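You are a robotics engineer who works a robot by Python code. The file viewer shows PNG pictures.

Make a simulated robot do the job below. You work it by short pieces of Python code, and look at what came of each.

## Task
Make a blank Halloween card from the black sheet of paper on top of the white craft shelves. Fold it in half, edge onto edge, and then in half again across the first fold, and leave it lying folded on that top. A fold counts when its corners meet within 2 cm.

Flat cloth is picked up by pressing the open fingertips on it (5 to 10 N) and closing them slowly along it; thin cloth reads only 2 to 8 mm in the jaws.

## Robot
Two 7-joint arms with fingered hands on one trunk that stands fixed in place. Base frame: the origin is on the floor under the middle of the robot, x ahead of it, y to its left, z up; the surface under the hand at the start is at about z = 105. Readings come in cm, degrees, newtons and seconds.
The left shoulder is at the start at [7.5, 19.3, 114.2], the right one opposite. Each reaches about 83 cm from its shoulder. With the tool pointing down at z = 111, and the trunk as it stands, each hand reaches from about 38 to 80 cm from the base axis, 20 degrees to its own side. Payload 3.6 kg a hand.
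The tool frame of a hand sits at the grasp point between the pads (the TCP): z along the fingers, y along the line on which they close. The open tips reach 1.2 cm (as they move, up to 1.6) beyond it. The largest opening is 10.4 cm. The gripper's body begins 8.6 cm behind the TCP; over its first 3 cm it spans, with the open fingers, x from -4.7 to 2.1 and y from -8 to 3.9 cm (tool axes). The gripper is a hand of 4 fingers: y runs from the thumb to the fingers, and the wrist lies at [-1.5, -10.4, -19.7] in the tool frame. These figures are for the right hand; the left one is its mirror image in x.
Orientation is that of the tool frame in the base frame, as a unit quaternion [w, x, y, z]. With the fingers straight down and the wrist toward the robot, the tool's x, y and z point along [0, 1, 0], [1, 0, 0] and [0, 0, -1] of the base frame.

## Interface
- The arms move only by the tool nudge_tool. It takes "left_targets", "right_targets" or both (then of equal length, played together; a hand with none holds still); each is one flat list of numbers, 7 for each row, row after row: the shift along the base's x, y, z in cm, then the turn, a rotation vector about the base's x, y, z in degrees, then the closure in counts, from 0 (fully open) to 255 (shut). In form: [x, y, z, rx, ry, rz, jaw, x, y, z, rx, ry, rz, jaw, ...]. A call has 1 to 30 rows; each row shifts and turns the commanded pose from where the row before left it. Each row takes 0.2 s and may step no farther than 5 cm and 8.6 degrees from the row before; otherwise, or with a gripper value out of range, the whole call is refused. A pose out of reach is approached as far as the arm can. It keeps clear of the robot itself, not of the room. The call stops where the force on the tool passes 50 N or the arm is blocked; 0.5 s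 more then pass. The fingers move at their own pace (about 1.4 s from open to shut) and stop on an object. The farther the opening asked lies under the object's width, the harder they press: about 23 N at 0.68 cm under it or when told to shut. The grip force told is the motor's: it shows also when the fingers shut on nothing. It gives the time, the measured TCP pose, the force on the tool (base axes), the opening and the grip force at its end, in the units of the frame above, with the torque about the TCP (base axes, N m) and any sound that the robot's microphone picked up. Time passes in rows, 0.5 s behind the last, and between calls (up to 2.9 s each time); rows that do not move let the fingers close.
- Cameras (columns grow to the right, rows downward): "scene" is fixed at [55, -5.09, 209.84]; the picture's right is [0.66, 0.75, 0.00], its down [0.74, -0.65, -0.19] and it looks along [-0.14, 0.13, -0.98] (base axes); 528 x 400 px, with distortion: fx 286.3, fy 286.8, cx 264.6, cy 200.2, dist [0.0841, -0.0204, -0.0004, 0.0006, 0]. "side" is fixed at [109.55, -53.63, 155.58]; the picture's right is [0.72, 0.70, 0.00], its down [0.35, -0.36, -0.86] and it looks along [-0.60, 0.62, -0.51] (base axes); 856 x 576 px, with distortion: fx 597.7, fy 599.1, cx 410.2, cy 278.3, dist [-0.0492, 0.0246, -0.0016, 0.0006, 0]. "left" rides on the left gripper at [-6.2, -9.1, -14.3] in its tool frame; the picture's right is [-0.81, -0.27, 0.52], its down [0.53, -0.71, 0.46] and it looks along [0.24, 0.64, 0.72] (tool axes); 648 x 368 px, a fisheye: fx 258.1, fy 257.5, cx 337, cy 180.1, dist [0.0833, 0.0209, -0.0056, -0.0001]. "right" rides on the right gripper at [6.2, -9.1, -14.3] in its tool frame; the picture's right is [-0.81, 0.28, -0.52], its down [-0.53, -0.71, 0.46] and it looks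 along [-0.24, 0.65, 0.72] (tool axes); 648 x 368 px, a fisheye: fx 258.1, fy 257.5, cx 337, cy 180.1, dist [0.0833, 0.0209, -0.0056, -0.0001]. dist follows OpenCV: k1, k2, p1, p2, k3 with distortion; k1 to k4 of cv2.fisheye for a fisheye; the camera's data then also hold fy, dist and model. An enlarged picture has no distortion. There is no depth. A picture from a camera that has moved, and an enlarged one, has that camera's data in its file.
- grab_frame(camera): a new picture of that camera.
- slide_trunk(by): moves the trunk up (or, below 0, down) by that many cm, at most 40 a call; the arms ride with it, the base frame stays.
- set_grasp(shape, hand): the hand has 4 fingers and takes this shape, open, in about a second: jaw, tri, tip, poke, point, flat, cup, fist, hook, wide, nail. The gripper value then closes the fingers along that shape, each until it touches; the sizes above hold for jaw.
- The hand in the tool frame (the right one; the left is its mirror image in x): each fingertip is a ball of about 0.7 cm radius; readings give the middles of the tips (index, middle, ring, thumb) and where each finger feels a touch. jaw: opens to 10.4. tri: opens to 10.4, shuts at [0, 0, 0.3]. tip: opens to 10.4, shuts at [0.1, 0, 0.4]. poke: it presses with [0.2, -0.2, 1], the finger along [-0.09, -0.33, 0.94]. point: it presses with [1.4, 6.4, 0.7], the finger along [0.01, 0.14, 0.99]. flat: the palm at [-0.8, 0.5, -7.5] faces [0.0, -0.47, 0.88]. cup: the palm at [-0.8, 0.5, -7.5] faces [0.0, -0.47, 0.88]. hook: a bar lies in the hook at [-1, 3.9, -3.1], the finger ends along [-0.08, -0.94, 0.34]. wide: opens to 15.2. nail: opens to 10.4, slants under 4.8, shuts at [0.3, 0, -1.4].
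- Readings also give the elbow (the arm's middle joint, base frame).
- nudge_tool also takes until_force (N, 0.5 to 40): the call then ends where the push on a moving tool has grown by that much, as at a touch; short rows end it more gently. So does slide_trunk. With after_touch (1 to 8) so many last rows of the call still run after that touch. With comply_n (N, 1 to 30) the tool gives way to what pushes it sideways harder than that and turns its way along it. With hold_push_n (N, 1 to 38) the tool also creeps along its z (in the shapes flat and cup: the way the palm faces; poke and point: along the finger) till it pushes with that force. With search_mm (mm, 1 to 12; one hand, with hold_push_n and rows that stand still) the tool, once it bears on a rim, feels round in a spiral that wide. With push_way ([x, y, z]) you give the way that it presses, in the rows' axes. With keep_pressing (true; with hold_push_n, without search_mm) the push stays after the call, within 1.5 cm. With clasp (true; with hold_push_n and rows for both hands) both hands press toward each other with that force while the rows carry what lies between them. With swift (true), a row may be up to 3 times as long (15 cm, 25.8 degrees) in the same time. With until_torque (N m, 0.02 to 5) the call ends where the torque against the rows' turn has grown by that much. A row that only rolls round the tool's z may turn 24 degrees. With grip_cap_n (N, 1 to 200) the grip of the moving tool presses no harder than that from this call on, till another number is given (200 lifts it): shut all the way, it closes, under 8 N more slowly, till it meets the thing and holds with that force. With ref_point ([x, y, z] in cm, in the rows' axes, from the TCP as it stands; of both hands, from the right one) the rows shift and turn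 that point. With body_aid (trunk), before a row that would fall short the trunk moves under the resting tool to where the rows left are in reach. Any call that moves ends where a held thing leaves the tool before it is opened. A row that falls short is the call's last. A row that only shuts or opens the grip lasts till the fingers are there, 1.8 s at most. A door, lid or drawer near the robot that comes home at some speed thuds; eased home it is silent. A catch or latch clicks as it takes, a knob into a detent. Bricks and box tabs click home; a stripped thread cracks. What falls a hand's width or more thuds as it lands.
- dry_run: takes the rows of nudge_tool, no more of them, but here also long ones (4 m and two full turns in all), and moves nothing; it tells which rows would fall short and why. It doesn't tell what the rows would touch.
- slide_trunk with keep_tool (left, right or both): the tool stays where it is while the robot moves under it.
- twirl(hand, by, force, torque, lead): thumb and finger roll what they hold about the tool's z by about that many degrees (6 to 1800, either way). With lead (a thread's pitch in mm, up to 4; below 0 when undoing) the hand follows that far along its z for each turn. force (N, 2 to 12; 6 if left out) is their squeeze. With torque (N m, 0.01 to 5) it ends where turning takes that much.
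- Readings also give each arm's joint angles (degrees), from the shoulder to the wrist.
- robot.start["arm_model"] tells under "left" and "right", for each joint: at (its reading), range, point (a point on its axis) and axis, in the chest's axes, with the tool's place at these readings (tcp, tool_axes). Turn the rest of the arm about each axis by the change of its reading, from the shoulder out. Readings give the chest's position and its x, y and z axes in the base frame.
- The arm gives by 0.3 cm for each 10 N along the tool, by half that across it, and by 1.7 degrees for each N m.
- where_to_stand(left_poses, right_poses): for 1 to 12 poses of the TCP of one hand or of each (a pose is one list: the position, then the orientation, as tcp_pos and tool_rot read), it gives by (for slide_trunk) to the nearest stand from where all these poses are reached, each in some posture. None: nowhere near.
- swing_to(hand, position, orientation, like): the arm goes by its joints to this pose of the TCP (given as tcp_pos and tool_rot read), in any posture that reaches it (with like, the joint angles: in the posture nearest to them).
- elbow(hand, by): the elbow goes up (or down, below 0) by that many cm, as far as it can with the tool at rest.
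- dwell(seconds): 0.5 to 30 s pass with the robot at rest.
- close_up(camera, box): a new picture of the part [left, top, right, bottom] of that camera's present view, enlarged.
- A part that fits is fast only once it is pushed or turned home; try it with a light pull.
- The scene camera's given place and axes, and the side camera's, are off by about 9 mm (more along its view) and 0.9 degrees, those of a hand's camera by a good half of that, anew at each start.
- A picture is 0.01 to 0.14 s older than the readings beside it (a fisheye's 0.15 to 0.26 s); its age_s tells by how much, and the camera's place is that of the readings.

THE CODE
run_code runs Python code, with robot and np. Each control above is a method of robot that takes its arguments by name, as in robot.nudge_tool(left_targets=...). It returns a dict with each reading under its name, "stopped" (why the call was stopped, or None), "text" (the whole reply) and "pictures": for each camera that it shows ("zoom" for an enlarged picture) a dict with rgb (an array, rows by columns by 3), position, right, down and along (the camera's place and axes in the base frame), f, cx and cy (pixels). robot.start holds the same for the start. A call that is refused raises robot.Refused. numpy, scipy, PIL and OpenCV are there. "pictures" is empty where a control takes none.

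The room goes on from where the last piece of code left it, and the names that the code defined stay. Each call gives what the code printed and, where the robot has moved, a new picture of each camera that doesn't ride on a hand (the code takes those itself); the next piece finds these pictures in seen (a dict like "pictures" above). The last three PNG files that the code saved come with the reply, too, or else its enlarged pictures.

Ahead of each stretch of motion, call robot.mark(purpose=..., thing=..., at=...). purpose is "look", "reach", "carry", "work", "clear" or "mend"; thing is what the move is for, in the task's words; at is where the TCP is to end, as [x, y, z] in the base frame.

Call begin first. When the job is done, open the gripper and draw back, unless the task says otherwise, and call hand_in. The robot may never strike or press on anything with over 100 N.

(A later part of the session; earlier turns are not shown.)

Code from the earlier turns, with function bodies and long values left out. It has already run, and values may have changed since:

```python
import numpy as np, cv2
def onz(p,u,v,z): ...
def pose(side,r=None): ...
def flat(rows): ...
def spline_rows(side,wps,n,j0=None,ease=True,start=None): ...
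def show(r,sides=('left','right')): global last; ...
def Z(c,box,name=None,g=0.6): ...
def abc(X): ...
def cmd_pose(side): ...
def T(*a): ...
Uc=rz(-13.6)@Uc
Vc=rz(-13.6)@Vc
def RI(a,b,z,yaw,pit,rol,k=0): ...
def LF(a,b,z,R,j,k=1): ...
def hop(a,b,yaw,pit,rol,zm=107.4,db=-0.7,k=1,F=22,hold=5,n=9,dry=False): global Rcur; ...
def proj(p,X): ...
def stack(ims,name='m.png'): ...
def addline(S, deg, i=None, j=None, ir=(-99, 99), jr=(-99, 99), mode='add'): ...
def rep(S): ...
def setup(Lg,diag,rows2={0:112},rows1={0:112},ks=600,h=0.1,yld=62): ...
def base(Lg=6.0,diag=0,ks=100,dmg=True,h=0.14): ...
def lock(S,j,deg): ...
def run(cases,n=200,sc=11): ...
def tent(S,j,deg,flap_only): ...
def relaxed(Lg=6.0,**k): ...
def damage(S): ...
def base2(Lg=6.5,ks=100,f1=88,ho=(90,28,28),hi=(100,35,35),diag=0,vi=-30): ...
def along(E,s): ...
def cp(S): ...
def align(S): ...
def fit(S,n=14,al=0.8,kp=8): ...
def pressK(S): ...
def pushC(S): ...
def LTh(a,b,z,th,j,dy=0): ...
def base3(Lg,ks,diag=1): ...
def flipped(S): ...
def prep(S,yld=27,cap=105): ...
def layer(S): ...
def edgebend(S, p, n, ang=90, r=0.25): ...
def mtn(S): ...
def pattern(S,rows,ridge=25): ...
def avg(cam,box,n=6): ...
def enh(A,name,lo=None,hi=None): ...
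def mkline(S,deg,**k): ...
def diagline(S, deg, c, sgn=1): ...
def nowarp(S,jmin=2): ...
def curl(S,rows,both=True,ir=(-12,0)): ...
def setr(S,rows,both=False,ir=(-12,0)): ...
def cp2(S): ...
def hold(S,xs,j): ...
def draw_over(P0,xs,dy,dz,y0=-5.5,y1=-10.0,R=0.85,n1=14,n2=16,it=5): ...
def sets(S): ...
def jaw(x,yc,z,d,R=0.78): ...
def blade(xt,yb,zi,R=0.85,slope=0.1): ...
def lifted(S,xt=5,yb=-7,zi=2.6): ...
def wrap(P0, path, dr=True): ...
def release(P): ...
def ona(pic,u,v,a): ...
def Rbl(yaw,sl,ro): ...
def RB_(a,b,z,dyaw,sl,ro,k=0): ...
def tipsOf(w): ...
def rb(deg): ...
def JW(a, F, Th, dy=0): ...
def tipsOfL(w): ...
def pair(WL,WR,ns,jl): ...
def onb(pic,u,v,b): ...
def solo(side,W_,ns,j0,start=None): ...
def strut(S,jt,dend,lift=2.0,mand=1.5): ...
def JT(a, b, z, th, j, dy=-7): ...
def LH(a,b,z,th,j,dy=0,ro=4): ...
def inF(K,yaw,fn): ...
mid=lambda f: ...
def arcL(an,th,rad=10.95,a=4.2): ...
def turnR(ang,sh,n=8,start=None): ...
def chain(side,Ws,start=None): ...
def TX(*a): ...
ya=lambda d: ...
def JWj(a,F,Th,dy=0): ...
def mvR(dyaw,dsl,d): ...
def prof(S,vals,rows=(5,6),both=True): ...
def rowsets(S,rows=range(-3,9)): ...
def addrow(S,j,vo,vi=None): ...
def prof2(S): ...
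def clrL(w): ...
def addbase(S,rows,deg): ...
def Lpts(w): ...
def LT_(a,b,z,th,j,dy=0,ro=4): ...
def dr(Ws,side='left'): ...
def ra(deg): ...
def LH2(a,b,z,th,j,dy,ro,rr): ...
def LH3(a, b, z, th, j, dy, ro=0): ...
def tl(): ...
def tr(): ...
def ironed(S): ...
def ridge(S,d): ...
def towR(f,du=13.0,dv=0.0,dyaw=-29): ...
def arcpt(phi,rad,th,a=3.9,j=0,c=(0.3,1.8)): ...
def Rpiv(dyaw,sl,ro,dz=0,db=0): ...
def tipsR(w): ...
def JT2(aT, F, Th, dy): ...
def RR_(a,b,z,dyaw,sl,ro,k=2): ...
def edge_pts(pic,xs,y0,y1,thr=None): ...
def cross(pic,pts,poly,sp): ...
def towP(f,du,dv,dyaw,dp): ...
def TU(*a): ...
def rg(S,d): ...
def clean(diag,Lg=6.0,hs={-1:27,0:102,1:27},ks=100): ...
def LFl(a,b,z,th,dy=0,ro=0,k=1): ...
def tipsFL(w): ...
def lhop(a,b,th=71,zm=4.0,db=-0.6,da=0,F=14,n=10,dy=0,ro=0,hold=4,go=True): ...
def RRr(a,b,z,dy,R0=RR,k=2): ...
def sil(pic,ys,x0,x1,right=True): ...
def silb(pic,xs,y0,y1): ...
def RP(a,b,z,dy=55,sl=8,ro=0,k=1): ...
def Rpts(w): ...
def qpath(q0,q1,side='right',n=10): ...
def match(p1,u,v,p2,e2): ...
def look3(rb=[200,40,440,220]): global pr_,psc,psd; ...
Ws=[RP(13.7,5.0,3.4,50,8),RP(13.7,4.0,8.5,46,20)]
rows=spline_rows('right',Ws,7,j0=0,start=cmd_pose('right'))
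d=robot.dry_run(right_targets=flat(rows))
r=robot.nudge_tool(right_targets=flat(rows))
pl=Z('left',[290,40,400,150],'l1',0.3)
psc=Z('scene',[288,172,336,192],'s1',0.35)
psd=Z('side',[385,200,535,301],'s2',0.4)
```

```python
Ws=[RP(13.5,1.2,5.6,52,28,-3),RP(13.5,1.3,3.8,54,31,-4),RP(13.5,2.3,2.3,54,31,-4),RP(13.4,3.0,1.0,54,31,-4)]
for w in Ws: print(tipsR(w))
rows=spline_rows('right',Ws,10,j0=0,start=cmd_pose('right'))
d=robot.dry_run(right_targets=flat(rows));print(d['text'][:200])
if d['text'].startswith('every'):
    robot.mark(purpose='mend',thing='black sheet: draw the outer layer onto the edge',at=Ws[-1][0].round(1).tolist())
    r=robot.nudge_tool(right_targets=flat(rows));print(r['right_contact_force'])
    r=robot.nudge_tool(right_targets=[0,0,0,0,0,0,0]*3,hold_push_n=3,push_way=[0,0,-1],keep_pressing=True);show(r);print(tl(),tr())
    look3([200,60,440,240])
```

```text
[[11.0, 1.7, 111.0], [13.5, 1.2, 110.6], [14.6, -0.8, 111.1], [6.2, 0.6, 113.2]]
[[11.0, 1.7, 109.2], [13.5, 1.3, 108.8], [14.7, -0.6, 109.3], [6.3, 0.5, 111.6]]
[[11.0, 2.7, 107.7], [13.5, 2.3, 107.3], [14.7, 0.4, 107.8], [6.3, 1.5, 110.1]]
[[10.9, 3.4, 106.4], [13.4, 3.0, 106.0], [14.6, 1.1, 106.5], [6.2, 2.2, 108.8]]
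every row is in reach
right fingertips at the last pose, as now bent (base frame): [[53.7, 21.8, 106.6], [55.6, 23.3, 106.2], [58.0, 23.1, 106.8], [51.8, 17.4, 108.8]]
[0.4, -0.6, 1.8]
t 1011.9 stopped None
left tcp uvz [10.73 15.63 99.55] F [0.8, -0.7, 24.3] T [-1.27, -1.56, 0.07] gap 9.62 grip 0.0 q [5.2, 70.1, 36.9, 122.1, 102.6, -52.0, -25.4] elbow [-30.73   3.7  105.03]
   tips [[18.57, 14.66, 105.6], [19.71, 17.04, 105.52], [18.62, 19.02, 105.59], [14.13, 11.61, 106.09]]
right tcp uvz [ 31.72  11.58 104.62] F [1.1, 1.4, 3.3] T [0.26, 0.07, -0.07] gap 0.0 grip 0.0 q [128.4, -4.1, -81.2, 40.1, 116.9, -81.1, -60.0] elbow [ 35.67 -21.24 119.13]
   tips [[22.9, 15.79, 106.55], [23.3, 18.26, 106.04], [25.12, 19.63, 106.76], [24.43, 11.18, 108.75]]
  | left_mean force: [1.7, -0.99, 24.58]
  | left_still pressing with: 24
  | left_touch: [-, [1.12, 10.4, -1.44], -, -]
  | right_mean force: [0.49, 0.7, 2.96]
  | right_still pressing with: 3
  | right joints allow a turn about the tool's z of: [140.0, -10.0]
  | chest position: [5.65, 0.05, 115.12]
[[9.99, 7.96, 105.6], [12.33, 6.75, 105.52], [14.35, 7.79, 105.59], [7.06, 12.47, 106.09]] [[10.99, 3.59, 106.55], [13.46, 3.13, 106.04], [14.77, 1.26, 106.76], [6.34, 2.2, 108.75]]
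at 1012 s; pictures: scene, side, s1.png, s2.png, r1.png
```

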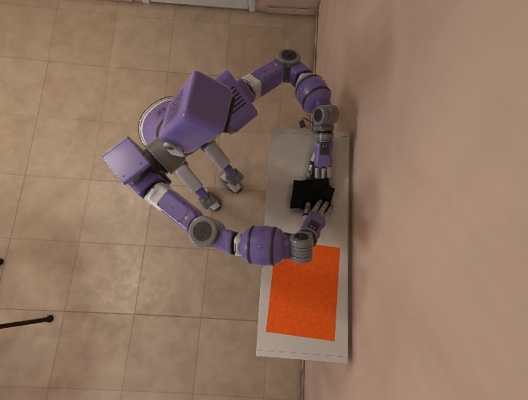

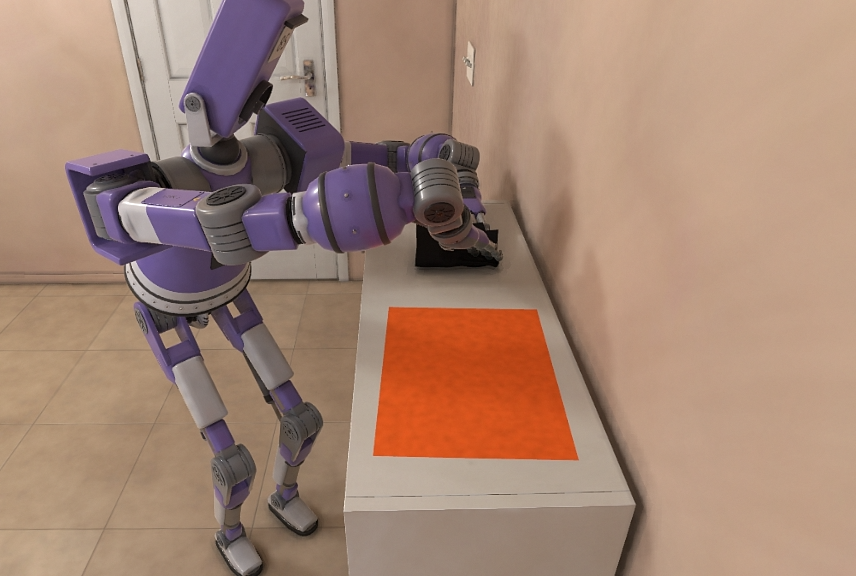

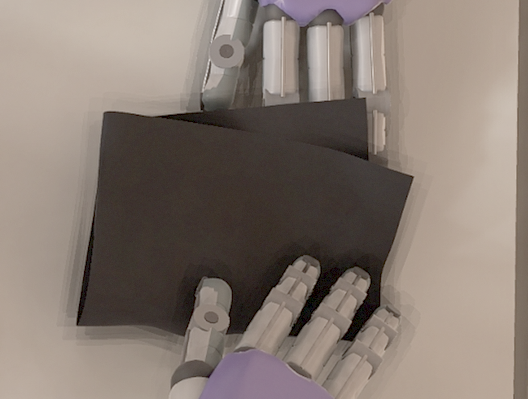

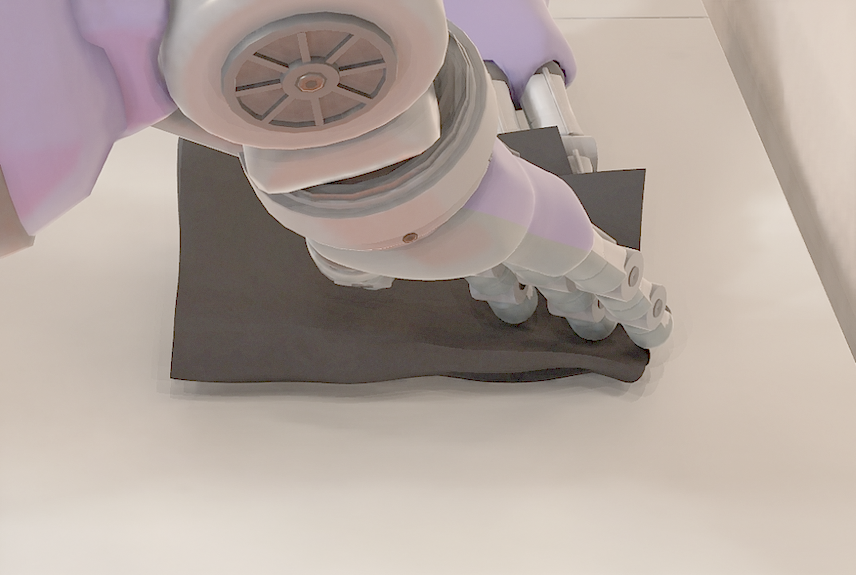

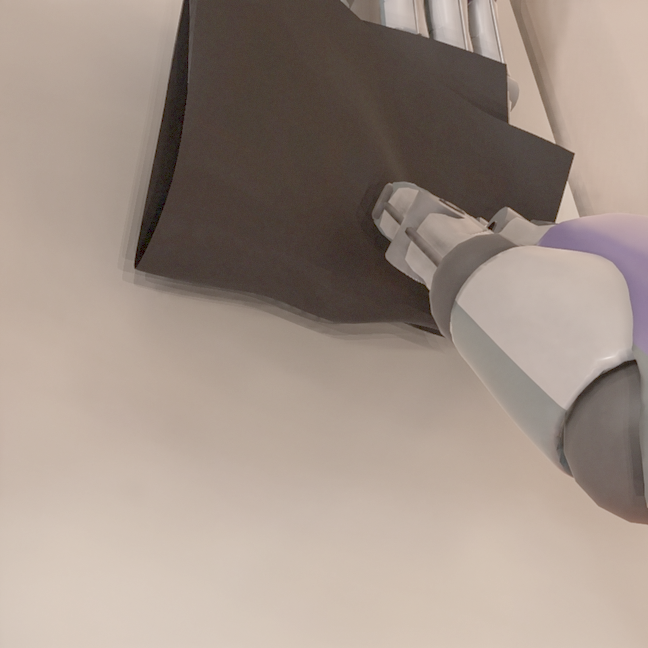

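```python
print('D',T((psc,414,177),(psd,645,169)),'A',T((psc,365,98),(psd,557,127)))
psd2=Z('side',[455,252,505,274],'s2',0.3)
pr2=Z('right',[325,160,375,200],'r1',0.3)
psc2=Z('scene',[308,198,336,218],'s1',0.35)
```

```text
D ([15.7, 7.7, 108.9], [0.05, 0.05]) A ([13.7, 11.6, 108.6], [0.02, 0.02])
at 1012 s; pictures: s2.png, r1.png, s1.png
```

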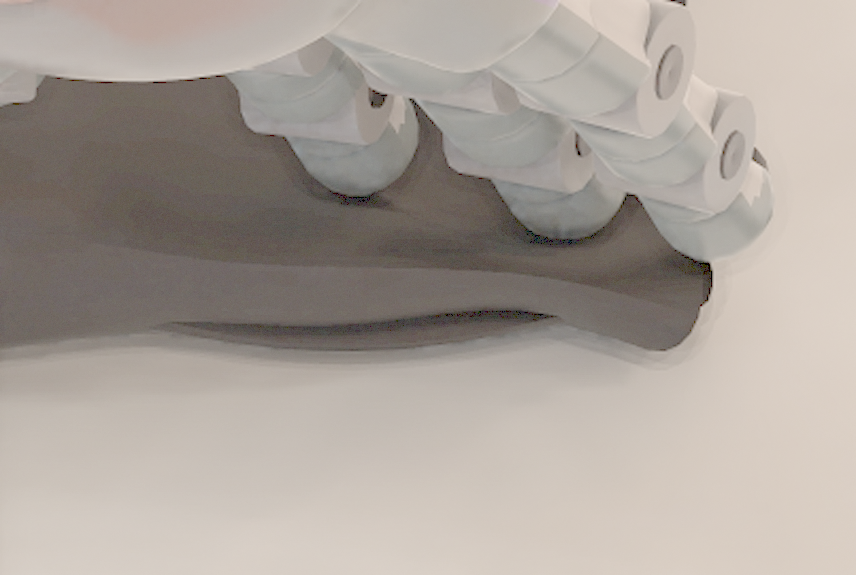

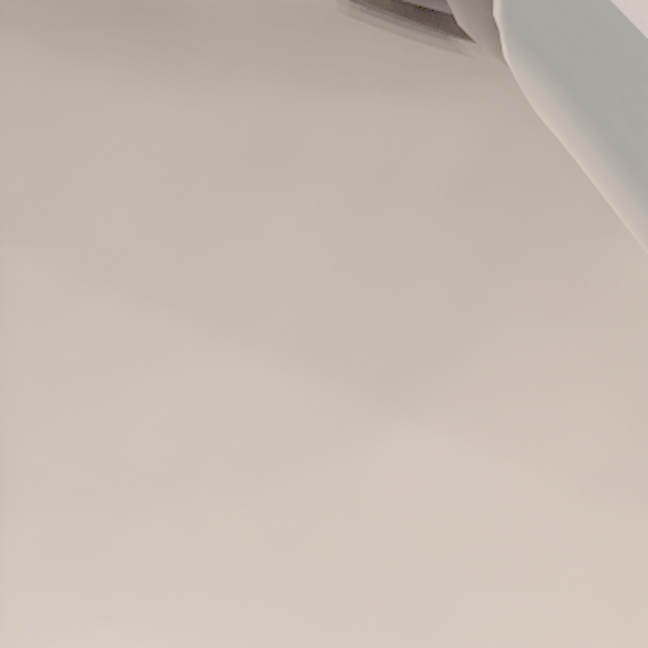

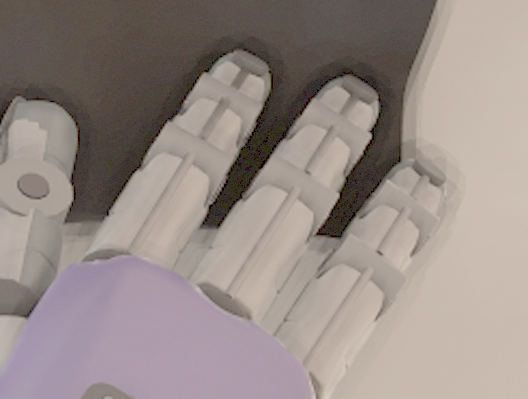

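```python
def dragR(da,db,n,F,side='right',keep=True):
    v=(Uc*da+Vc*db)/n
    r=robot.nudge_tool(**{side+'_targets':[v[0],v[1],0,0,0,0,0]*n},hold_push_n=F,push_way=[0,0,-1],keep_pressing=keep);show(r);print(tl(),tr());return r
robot.mark(purpose='mend',thing='black sheet: draw the outer layer onto the edge',at=(pose('right')[0]+Vc*1.6-Uc*0.3).round(1).tolist())
r=dragR(-0.3,1.6,6,3)
look3([200,60,440,240])
```

```text
t 1013.5 stopped None
left tcp uvz [10.71 15.63 99.55] F [1.5, 0.0, 23.9] T [-1.37, -1.56, 0.01] gap 0.0 grip 0.1 q [5.2, 70.0, 36.9, 122.0, 102.8, -52.1, -25.6] elbow [-30.86   3.46 105.  ]
   tips [[18.55, 14.65, 105.6], [19.65, 16.97, 105.48], [18.6, 19.02, 105.61], [14.12, 11.6, 106.08]]
right tcp uvz [ 30.24  11.29 104.63] F [1.8, -1.7, 2.2] T [0.25, 0.06, -0.13] gap 9.61 grip 0.1 q [128.1, -2.6, -81.3, 46.2, 116.1, -79.0, -55.9] elbow [ 36.45 -21.51 119.17]
   tips [[21.36, 15.48, 106.47], [21.77, 17.89, 106.05], [23.67, 19.36, 106.76], [22.96, 10.92, 108.77]]
  | left_still pressing with: 24
  | left_touch: [-, [1.06, 10.46, -1.48], -, -]
  | right_still pressing with: 3
  | right joints allow a turn about the tool's z of: [140.0, -10.0]
  | chest position: [5.65, 0.05, 115.12]
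[[9.98, 7.98, 105.6], [12.26, 6.81, 105.48], [14.34, 7.81, 105.61], [7.06, 12.49, 106.08]] [[10.73, 5.14, 106.47], [13.12, 4.67, 106.05], [14.54, 2.73, 106.76], [6.12, 3.68, 108.77]]
at 1014 s; pictures: scene, side, s1.png, s2.png, r1.png
```

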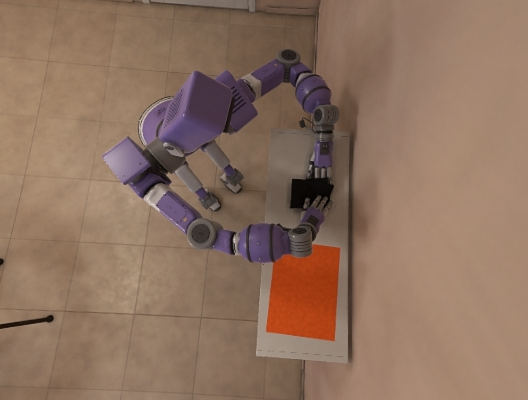

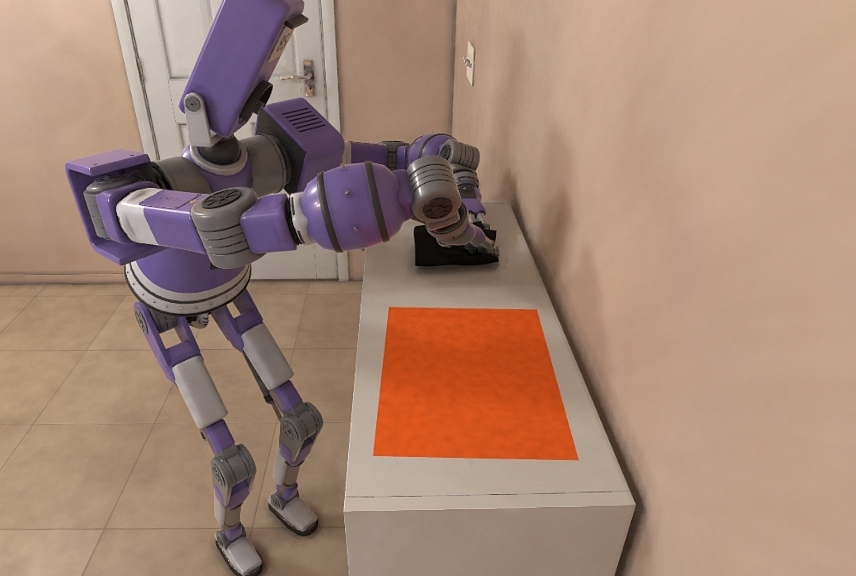

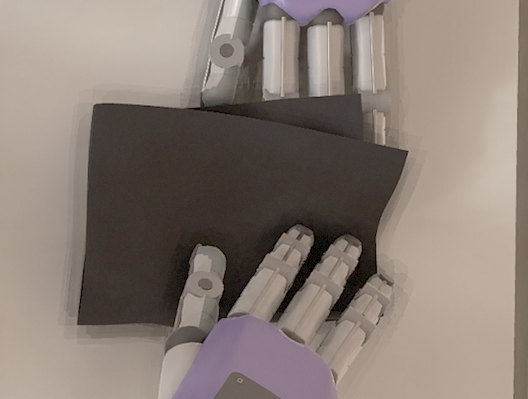

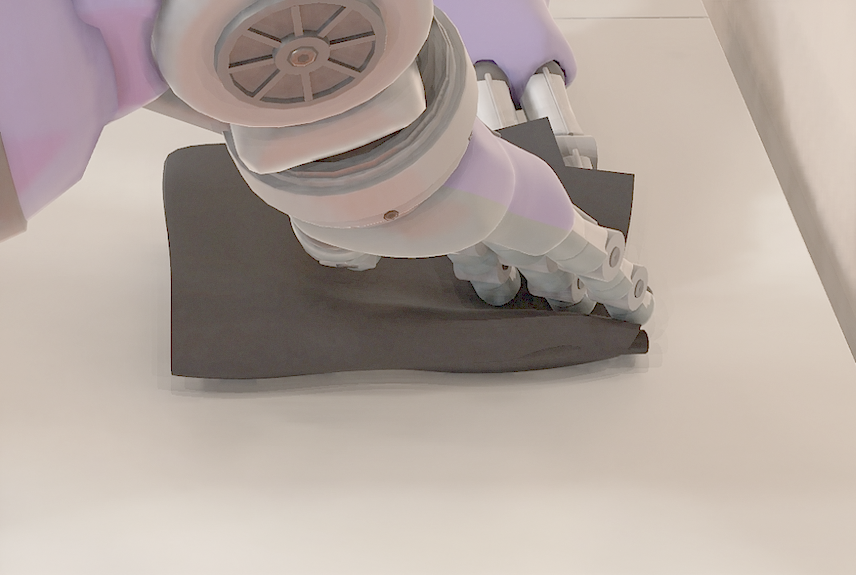

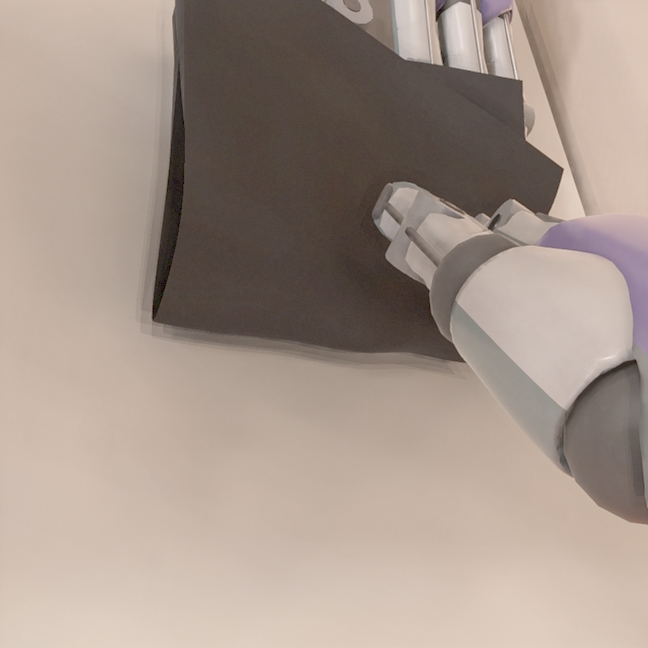

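```python
print('D',T((psc,408,150),(psd,634,174)),'A',T((psc,360,94),(psd,548,118)),'M1',T((psc,93,104),(psd,166,155)),'K',T((psc,78,324),(psd,171,375)))
psd2=Z('side',[455,249,505,271],'s2',0.3)
psc2=Z('scene',[308,184,340,216],'s1',0.35)
print([onb(psd,646,352,b) for b in (0.5,1,1.5)],[onb(psd,628,353,b) for b in (0.5,1,1.5)],[onb(psd,500,372,b) for b in (0,0.5,1,1.5)])
```

```text
D ([15.8, 9.2, 108.0], [0.02, 0.02]) A ([13.4, 11.7, 108.9], [0.02, 0.02]) M1 ([0.8, 11.4, 108.3], [0.02, 0.02]) K ([0.0, 1.2, 105.8], [0.06, 0.06])
[[14.3, 0.5, 106.3], [14.5, 1.0, 106.0], [14.6, 1.5, 105.7]] [[13.8, 0.5, 106.3], [13.9, 1.0, 106.0], [14.0, 1.5, 105.7]] [[9.8, -0.0, 106.1], [9.9, 0.5, 105.8], [10.0, 1.0, 105.5], [10.1, 1.5, 105.2]]
at 1014 s; pictures: s2.png, s1.png
```

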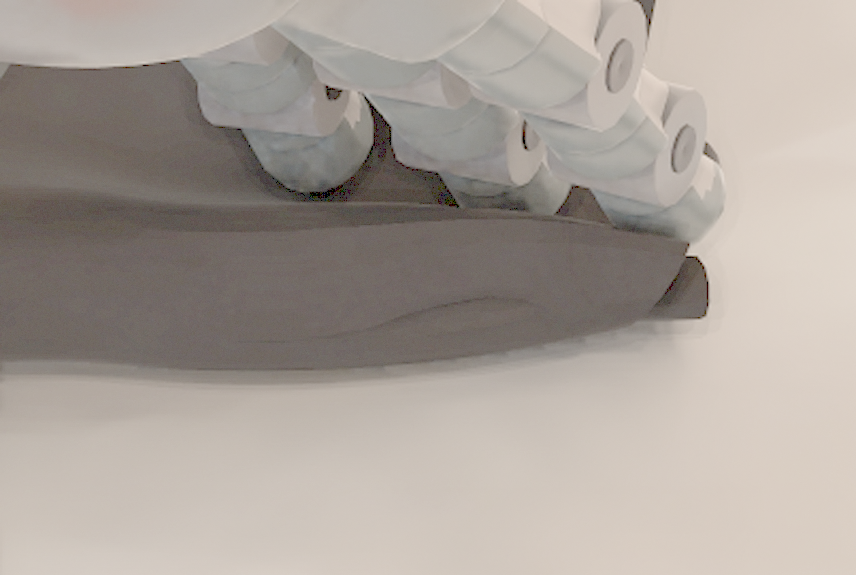

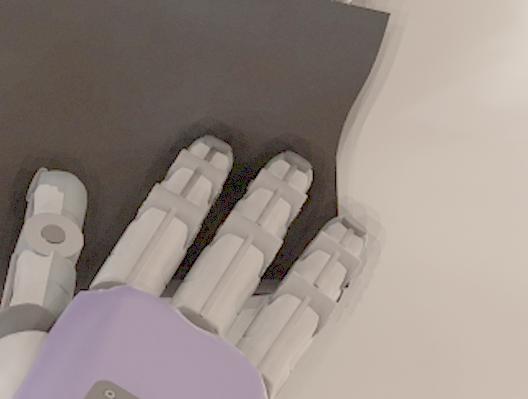

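```python
tFL=np.array([[-1.1,9.23,-1.94],[1.17,10.08,-1.39],[3.27,9.22,-1.83],[-4.59,5.34,-4.47]])
p,R=pose('left');pc,Rc=cmd_pose('left');print(pc-p)
Ws=[(p+[0,0,0.45]+Vc*0.4,Rc,0),LFl(12.3,10.5,1.3,70),LFl(12.3,14.2,1.5,72),LFl(12.3,16.5,4.5,84),LFl(12.3,16,7,92)]
rows=solo('left',Ws[:3],[2,3,3],0,start=(pc,Rc))+spline_rows('left',Ws[3:],6,j0=0,start=Ws[2][:2],ease=False)
d=robot.dry_run(left_targets=flat(rows));print(d['text'][:200]);print([clrL(w) for w in Ws[-2:]])
if d['text'].startswith('every'):
    robot.mark(purpose='mend',thing='black sheet: let the card close',at=Ws[-1][0].round(1).tolist())
    r=robot.nudge_tool(right_targets=[0,0,0,0,0,0,0]*2,hold_push_n=7,push_way=[0,0,-1],keep_pressing=True)
    r=robot.nudge_tool(left_targets=flat(rows));show(r);print(tl(),tr())
    psc=Z('scene',[280,165,350,218],'s1',0.5);psd=Z('side',[385,200,535,301],'s2',0.4);pl=Z('left',[220,40,420,190],'l1',0.4)
```

```text
[ 0.27 -0.24 -1.87]
every row is in reach
left fingertips at the last pose, as now bent (base frame): [[43.0, 29.7, 112.9], [45.3, 30.8, 112.2], [46.1, 32.9, 112.8], [38.4, 30.0, 115.6]]
[{'wrist': 16.4, 'body1': 20.1, 'body2': 20.1, 'pip': 19.3, 'body3': 19.7}, {'wrist': 16.5, 'body1': 20.1, 'body2': 20.1, 'pip': 19.3, 'body3': 19.8}]
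t 1017.6 stopped None
left tcp uvz [ -0.1   15.16 111.44] F [0.8, -0.4, 0.7] T [0.02, 0.0, -0.01] gap 9.63 grip 0.0 q [6.9, 87.9, 60.9, 111.4, 112.6, -96.3, -13.3] elbow [-29.38   6.86 115.28]
   tips [[9.72, 14.27, 112.81], [10.6, 16.57, 112.08], [9.69, 18.65, 112.63], [6.13, 11.32, 115.52]]
right tcp uvz [ 30.12  11.49 103.93] F [-1.0, 0.6, 6.1] T [0.67, 0.15, 0.08] gap 0.0 grip 0.1 q [127.0, -2.0, -80.8, 47.1, 116.0, -78.2, -56.3] elbow [ 36.54 -21.68 118.29]
   tips [[21.24, 15.59, 105.92], [21.62, 18.09, 105.63], [23.53, 19.49, 106.25], [22.9, 11.02, 108.16]]
  | right_still pressing with: 7
  | left joints allow a turn about the tool's z of: [140.0, -190.0]
  | chest position: [5.69, 0.05, 115.11]
[[9.84, 16.82, 112.81], [12.12, 15.87, 112.08], [14.22, 16.72, 112.63], [6.99, 20.48, 115.52]] [[10.84, 5.26, 105.92], [13.33, 4.81, 105.63], [14.68, 2.87, 106.25], [6.23, 3.73, 108.16]]
at 1018 s; pictures: scene, side, s1.png, s2.png, l1.png
```

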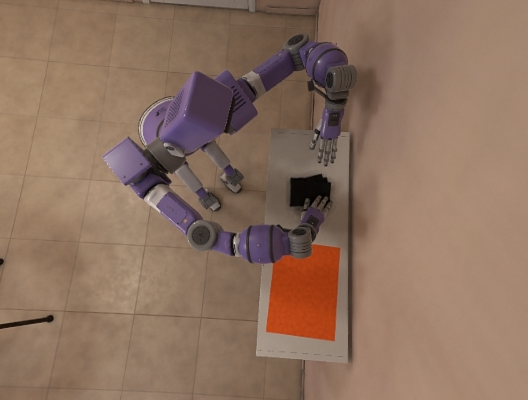

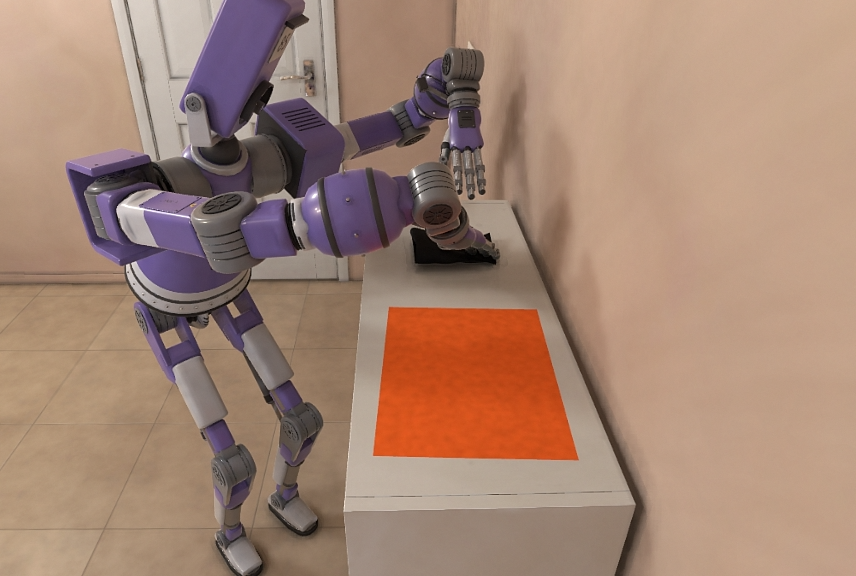

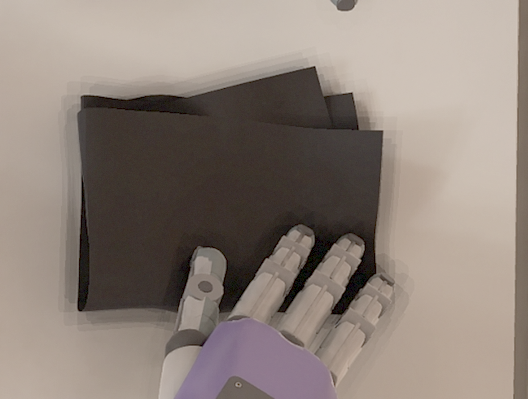

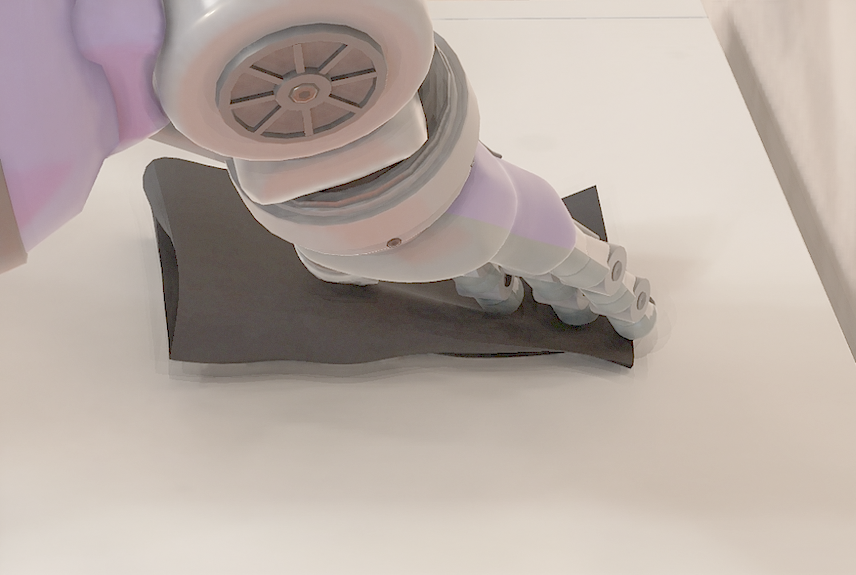

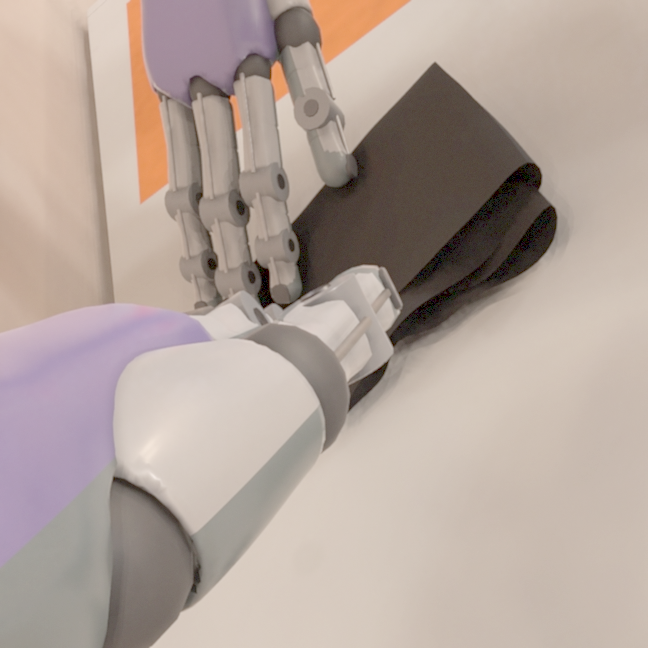

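```python
print('D',T((psc,383,130),(psd,596,185)),'A',T((psc,315,66),(psd,500,156)),'B',[abc(onz(psc,352,93,z)).round(1).tolist() for z in (105.2,106)],'K',T((psc,79,310),(psd,169,359)))
print('M1',abc(onz(psc,78,112,107.7)).round(1),'M2',abc(onz(psc,81,96,106)).round(1))
psd2=Z('side',[455,249,505,271],'s2',0.3)
pr_=Z('right',[220,30,440,195],'r1',0.35)
pl=Z('left',[310,80,410,180],'l1',0.3)
```

```text
D ([14.8, 10.4, 107.0], [0.02, 0.02]) A ([12.0, 13.7, 106.6], [0.25, 0.25]) B [[13.8, 12.8, 105.2], [13.7, 12.6, 106.0]] K ([0.0, 1.8, 106.0], [0.08, 0.08])
M1 [  0.1  11.2 107.7] M2 [  0.4  12.4 106. ]
at 1018 s; pictures: s2.png, r1.png, l1.png
```

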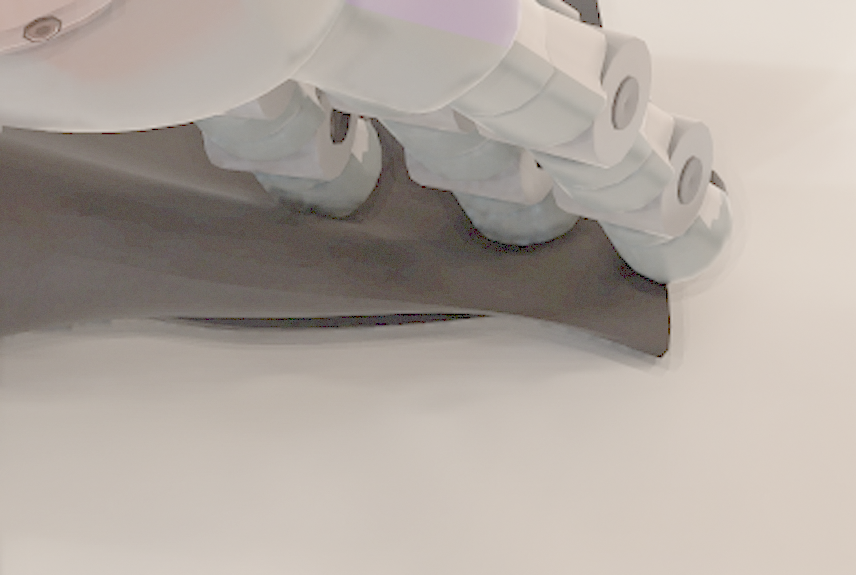

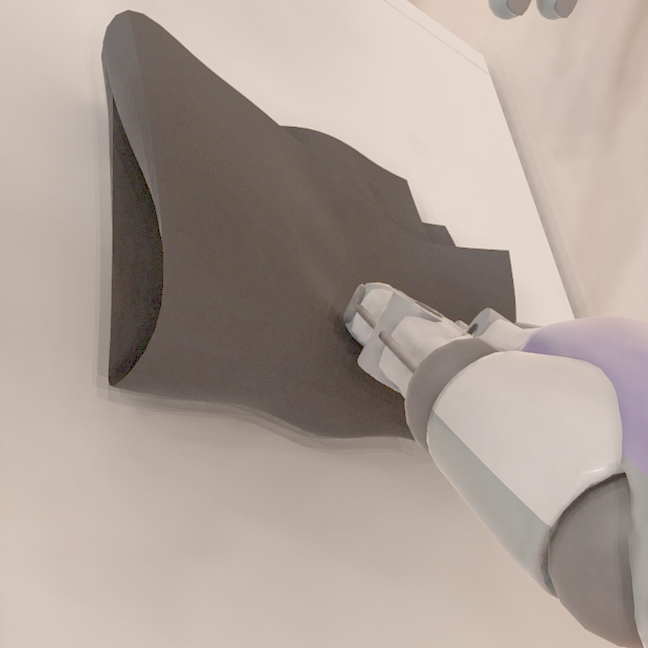

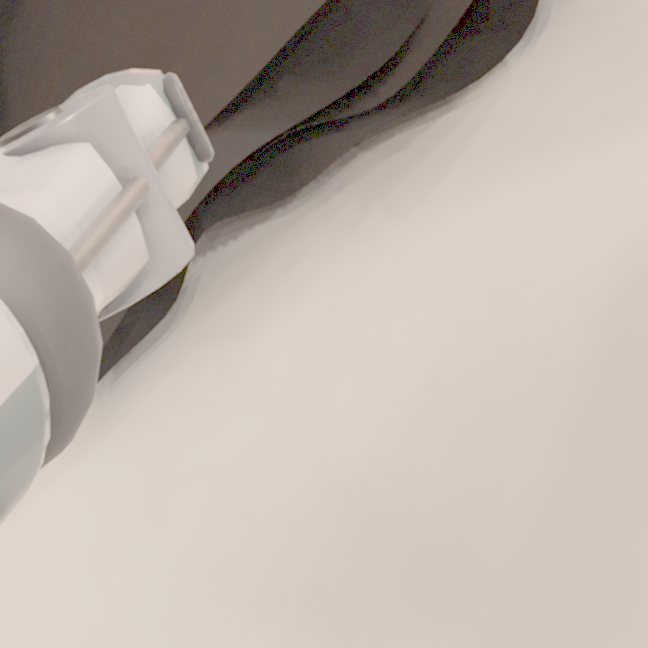

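```python
print('A',T((psc,315,66),(pr_,405,179)),'B',T((psc,352,93),(pr_,444,225)),'D',T((psc,383,130),(pr_,509,251)))
eA=[(290,126),(310,129),(335,139),(360,152),(385,168)]
scA=np.array([(185+130*f,97-31*f) for f in np.linspace(0,1,66)])
for u,v in eA: print(match(pr_,u,v,psc,scA))
psc2=Z('scene',[296,168,332,190],'s1',0.35)
pr2=Z('right',[305,50,385,110],'r1',0.3)
pl=Z('left',[300,70,410,160],'l1',0.3)
```

```text
A ([12.0, 13.9, 106.0], [0.1, 0.1]) B ([13.8, 12.5, 105.8], [0.1, 0.1]) D ([14.9, 10.2, 107.3], [0.14, 0.14])
([6.3, 12.4, 106.7], 0.02)
([6.9, 12.5, 106.9], 0.0)
([8.0, 12.8, 106.8], 0.01)
([9.3, 13.2, 106.5], 0.0)
([10.9, 13.6, 106.1], 0.01)
at 1018 s; pictures: s1.png, r1.png, l1.png
```

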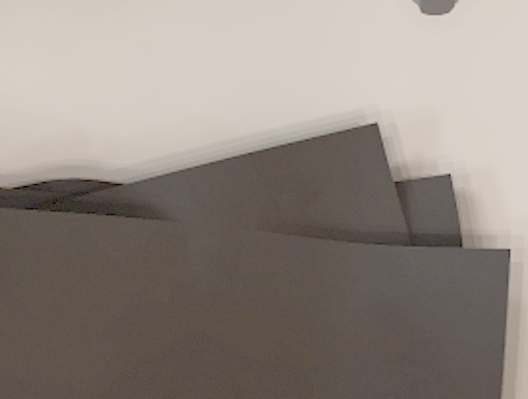

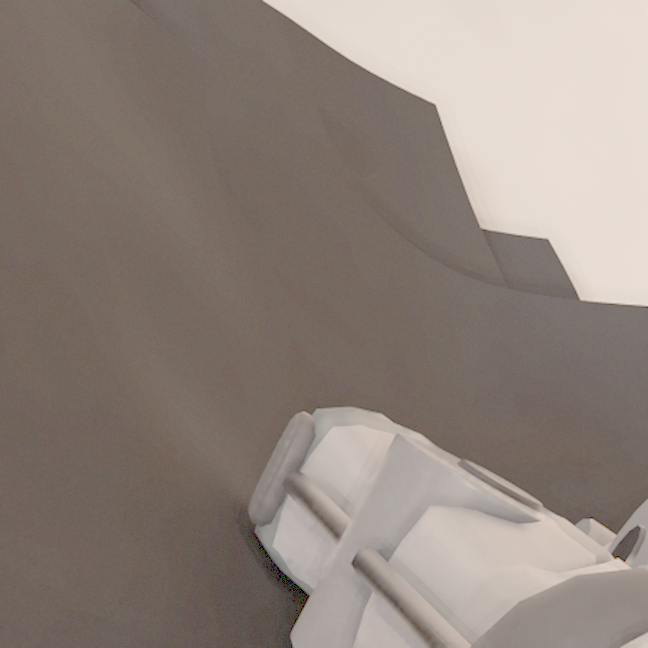

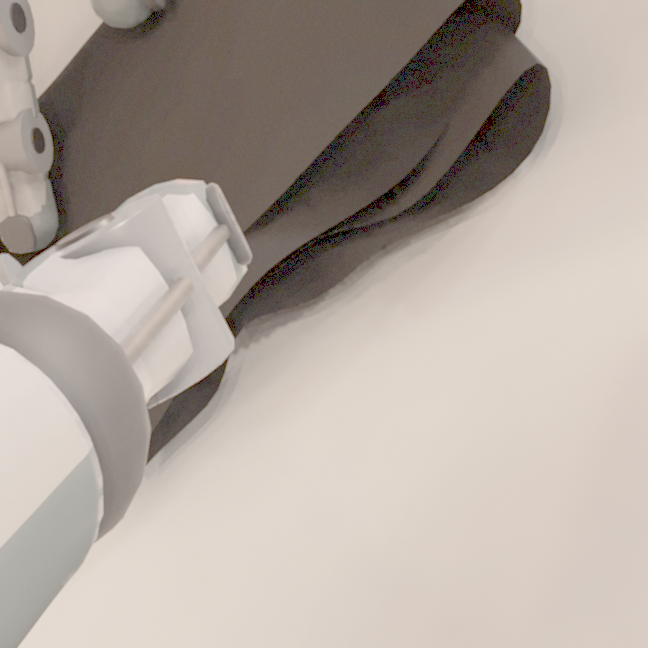

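```python
p,R=pose('right');pc,Rc=cmd_pose('right')
Ws=[(p+[0,0,1.5],Rc,0),RP(13.0,2.5,5.0,52,30,-3),RP(12.5,-3.5,6.5,50,30,-3)]
rows=spline_rows('right',Ws,8,j0=0,start=(pc,Rc))
d=robot.dry_run(right_targets=flat(rows));print(d['text'][:200])
if d['text'].startswith('every'):
    robot.mark(purpose='mend',thing='black sheet: let the card settle',at=Ws[-1][0].round(1).tolist())
    r=robot.nudge_tool(right_targets=flat(rows));show(r,('right',));print(tr())
    psc=Z('scene',[280,165,350,218],'s1',0.5);pr_=Z('right',[220,30,440,195],'r1',0.35);pl=Z('left',[290,60,420,160],'l1',0.3)
```

```text
right hand would fall short: row 8 (row 8: the arm is stretched; short by 1.3 cm and 0.0 degrees; no clear posture reaches the last pose from here; it does with the tool turned by [3.0, -15.0, 1.0] de
at 1018 s; pictures: scene, side
```

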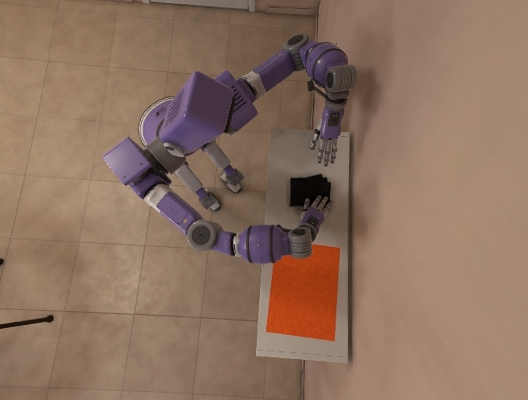

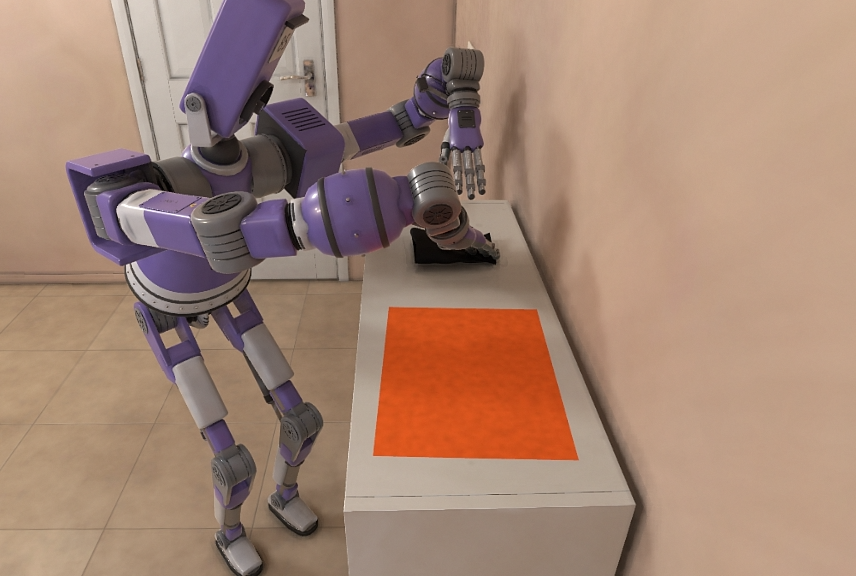

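```python
Ws=[(p+[0,0,1.5],Rc,0),RP(12.8,2.8,5.0,50,26,-3),RP(11.5,-2.5,6.5,44,18,0)]
rows=spline_rows('right',Ws,8,j0=0,start=(pc,Rc))
d=robot.dry_run(right_targets=flat(rows));print(d['text'][:200])
if d['text'].startswith('every'):
    robot.mark(purpose='mend',thing='black sheet: let the card settle',at=Ws[-1][0].round(1).tolist())
    r=robot.nudge_tool(right_targets=flat(rows));show(r,('right',));print(tr())
    psc=Z('scene',[280,165,350,218],'s1',0.5);pr_=Z('right',[220,30,440,195],'r1',0.35);pl=Z('left',[290,60,420,160],'l1',0.3)
```

```text
every row is in reach
right fingertips at the last pose, as now bent (base frame): [[56.3, 17.1, 111.9], [58.6, 18.4, 111.7], [60.8, 17.6, 112.0], [53.8, 12.8, 113.6]]
t 1020.3 stopped None
right tcp uvz [ 35.32   8.71 108.25] F [-0.8, 0.2, 0.2] T [-0.03, -0.01, -0.04] gap 0.0 grip 0.1 q [126.7, 11.1, -76.7, 55.2, 120.9, -74.6, -48.3] elbow [ 41.58 -26.93 118.67]
   tips [[27.94, 14.26, 112.03], [28.84, 16.64, 111.88], [30.99, 17.62, 112.09], [29.0, 9.3, 113.74]]
  | right joints allow a turn about the tool's z of: [160.0, -20.0]
  | chest position: [5.72, 0.1, 115.06]
[[9.33, -1.4, 112.03], [11.68, -2.37, 111.88], [12.6, -4.54, 112.09], [4.34, -2.32, 113.74]]
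at 1020 s; pictures: scene, side, s1.png, r1.png, l1.png
```

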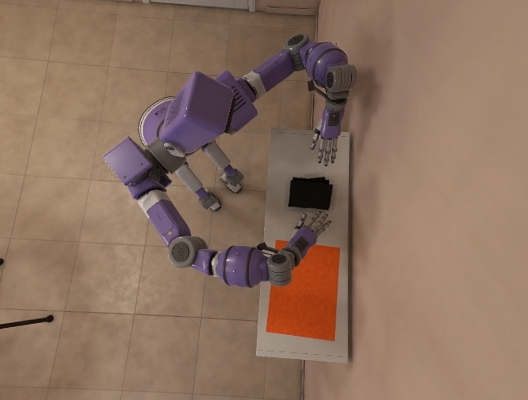

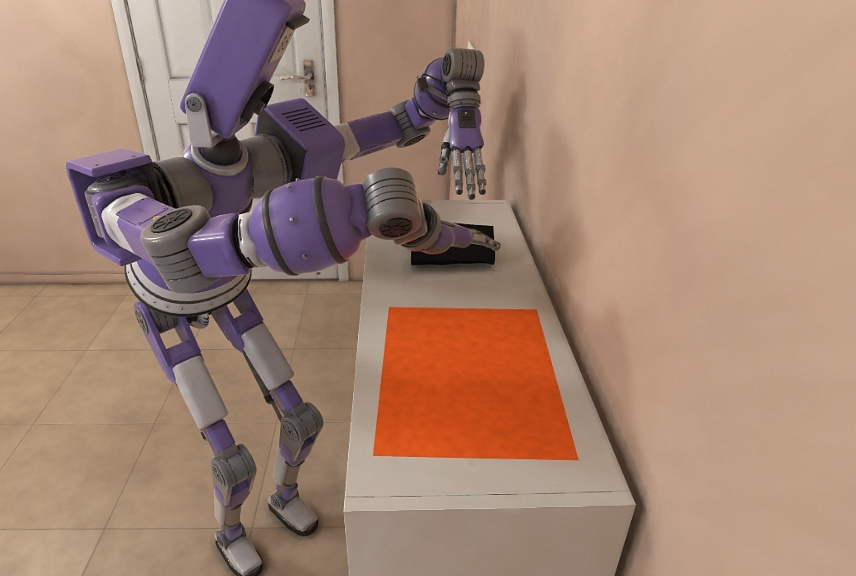

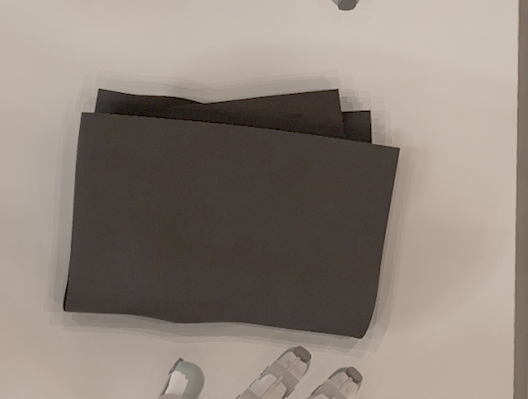

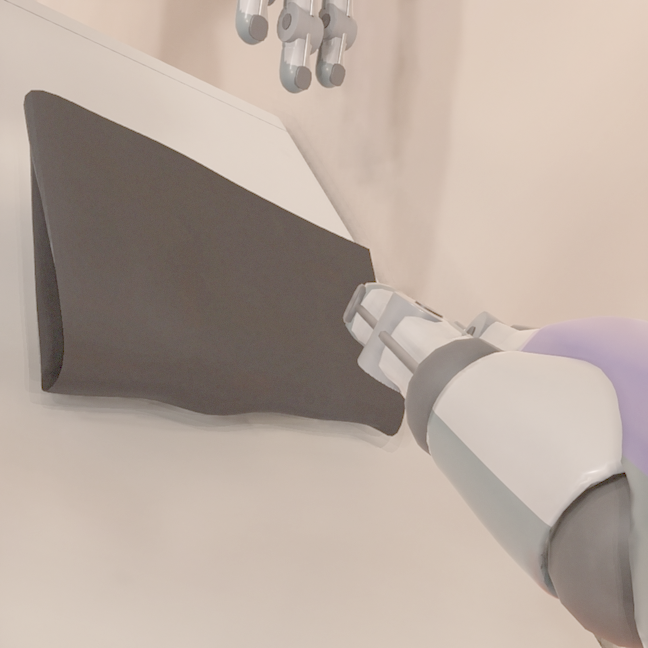

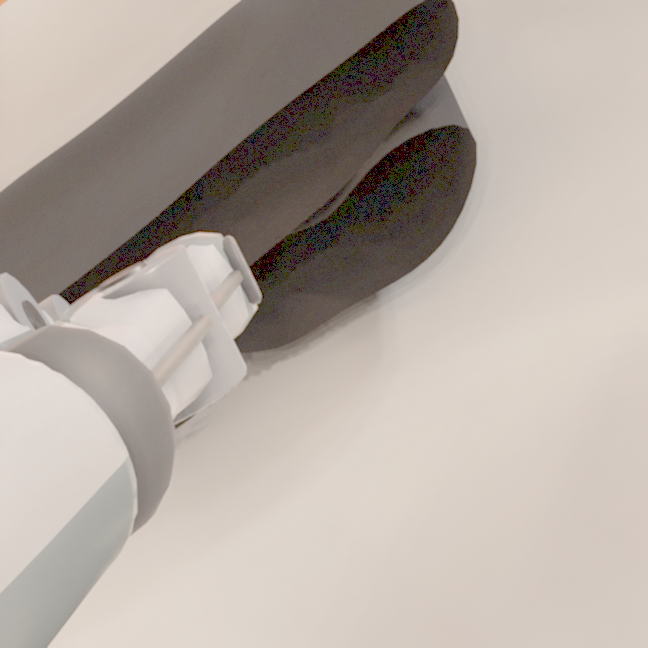

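```python
psd=Z('side',[385,200,535,301],'s2',0.4)
print('D',T((psc,399,148),(pr_,369,249)),'M1',T((psc,81,112),(pr_,26,100)),'K',T((psc,64,310),(pr_,45,392)),'Hout',T((psc,361,338),(pr_,393,436)))
for nm,(u,v) in dict(A=(338,89),B=(370,111),M2=(99,89)).items(): print(nm,[abc(onz(psc,u,v,z)).round(1).tolist() for z in (105.3,106.5,107.5)])
print('M2',T((psc,99,89),(pl,474,143)),'M1',T((psc,81,112),(pl,456,15)))
pl2=Z('left',[270,90,370,190],'l1',0.35)
```

```text
D ([15.1, 8.9, 109.3], [0.12, 0.12]) M1 ([0.2, 10.6, 109.8], [0.12, 0.12]) K ([-0.6, 1.8, 106.1], [0.03, 0.03]) Hout ([13.6, 0.3, 106.1], [0.09, 0.09])
A [[13.1, 12.9, 105.3], [12.9, 12.6, 106.5], [12.7, 12.4, 107.5]]
B [[14.7, 11.8, 105.3], [14.4, 11.5, 106.5], [14.2, 11.3, 107.5]]
M2 [[1.4, 13.0, 105.3], [1.2, 12.7, 106.5], [1.1, 12.4, 107.5]]
M2 ([1.1, 12.4, 107.6], [0.07, 0.07]) M1 ([0.0, 10.8, 109.4], [0.06, 0.06])
at 1020 s; pictures: s2.png, l1.png
```

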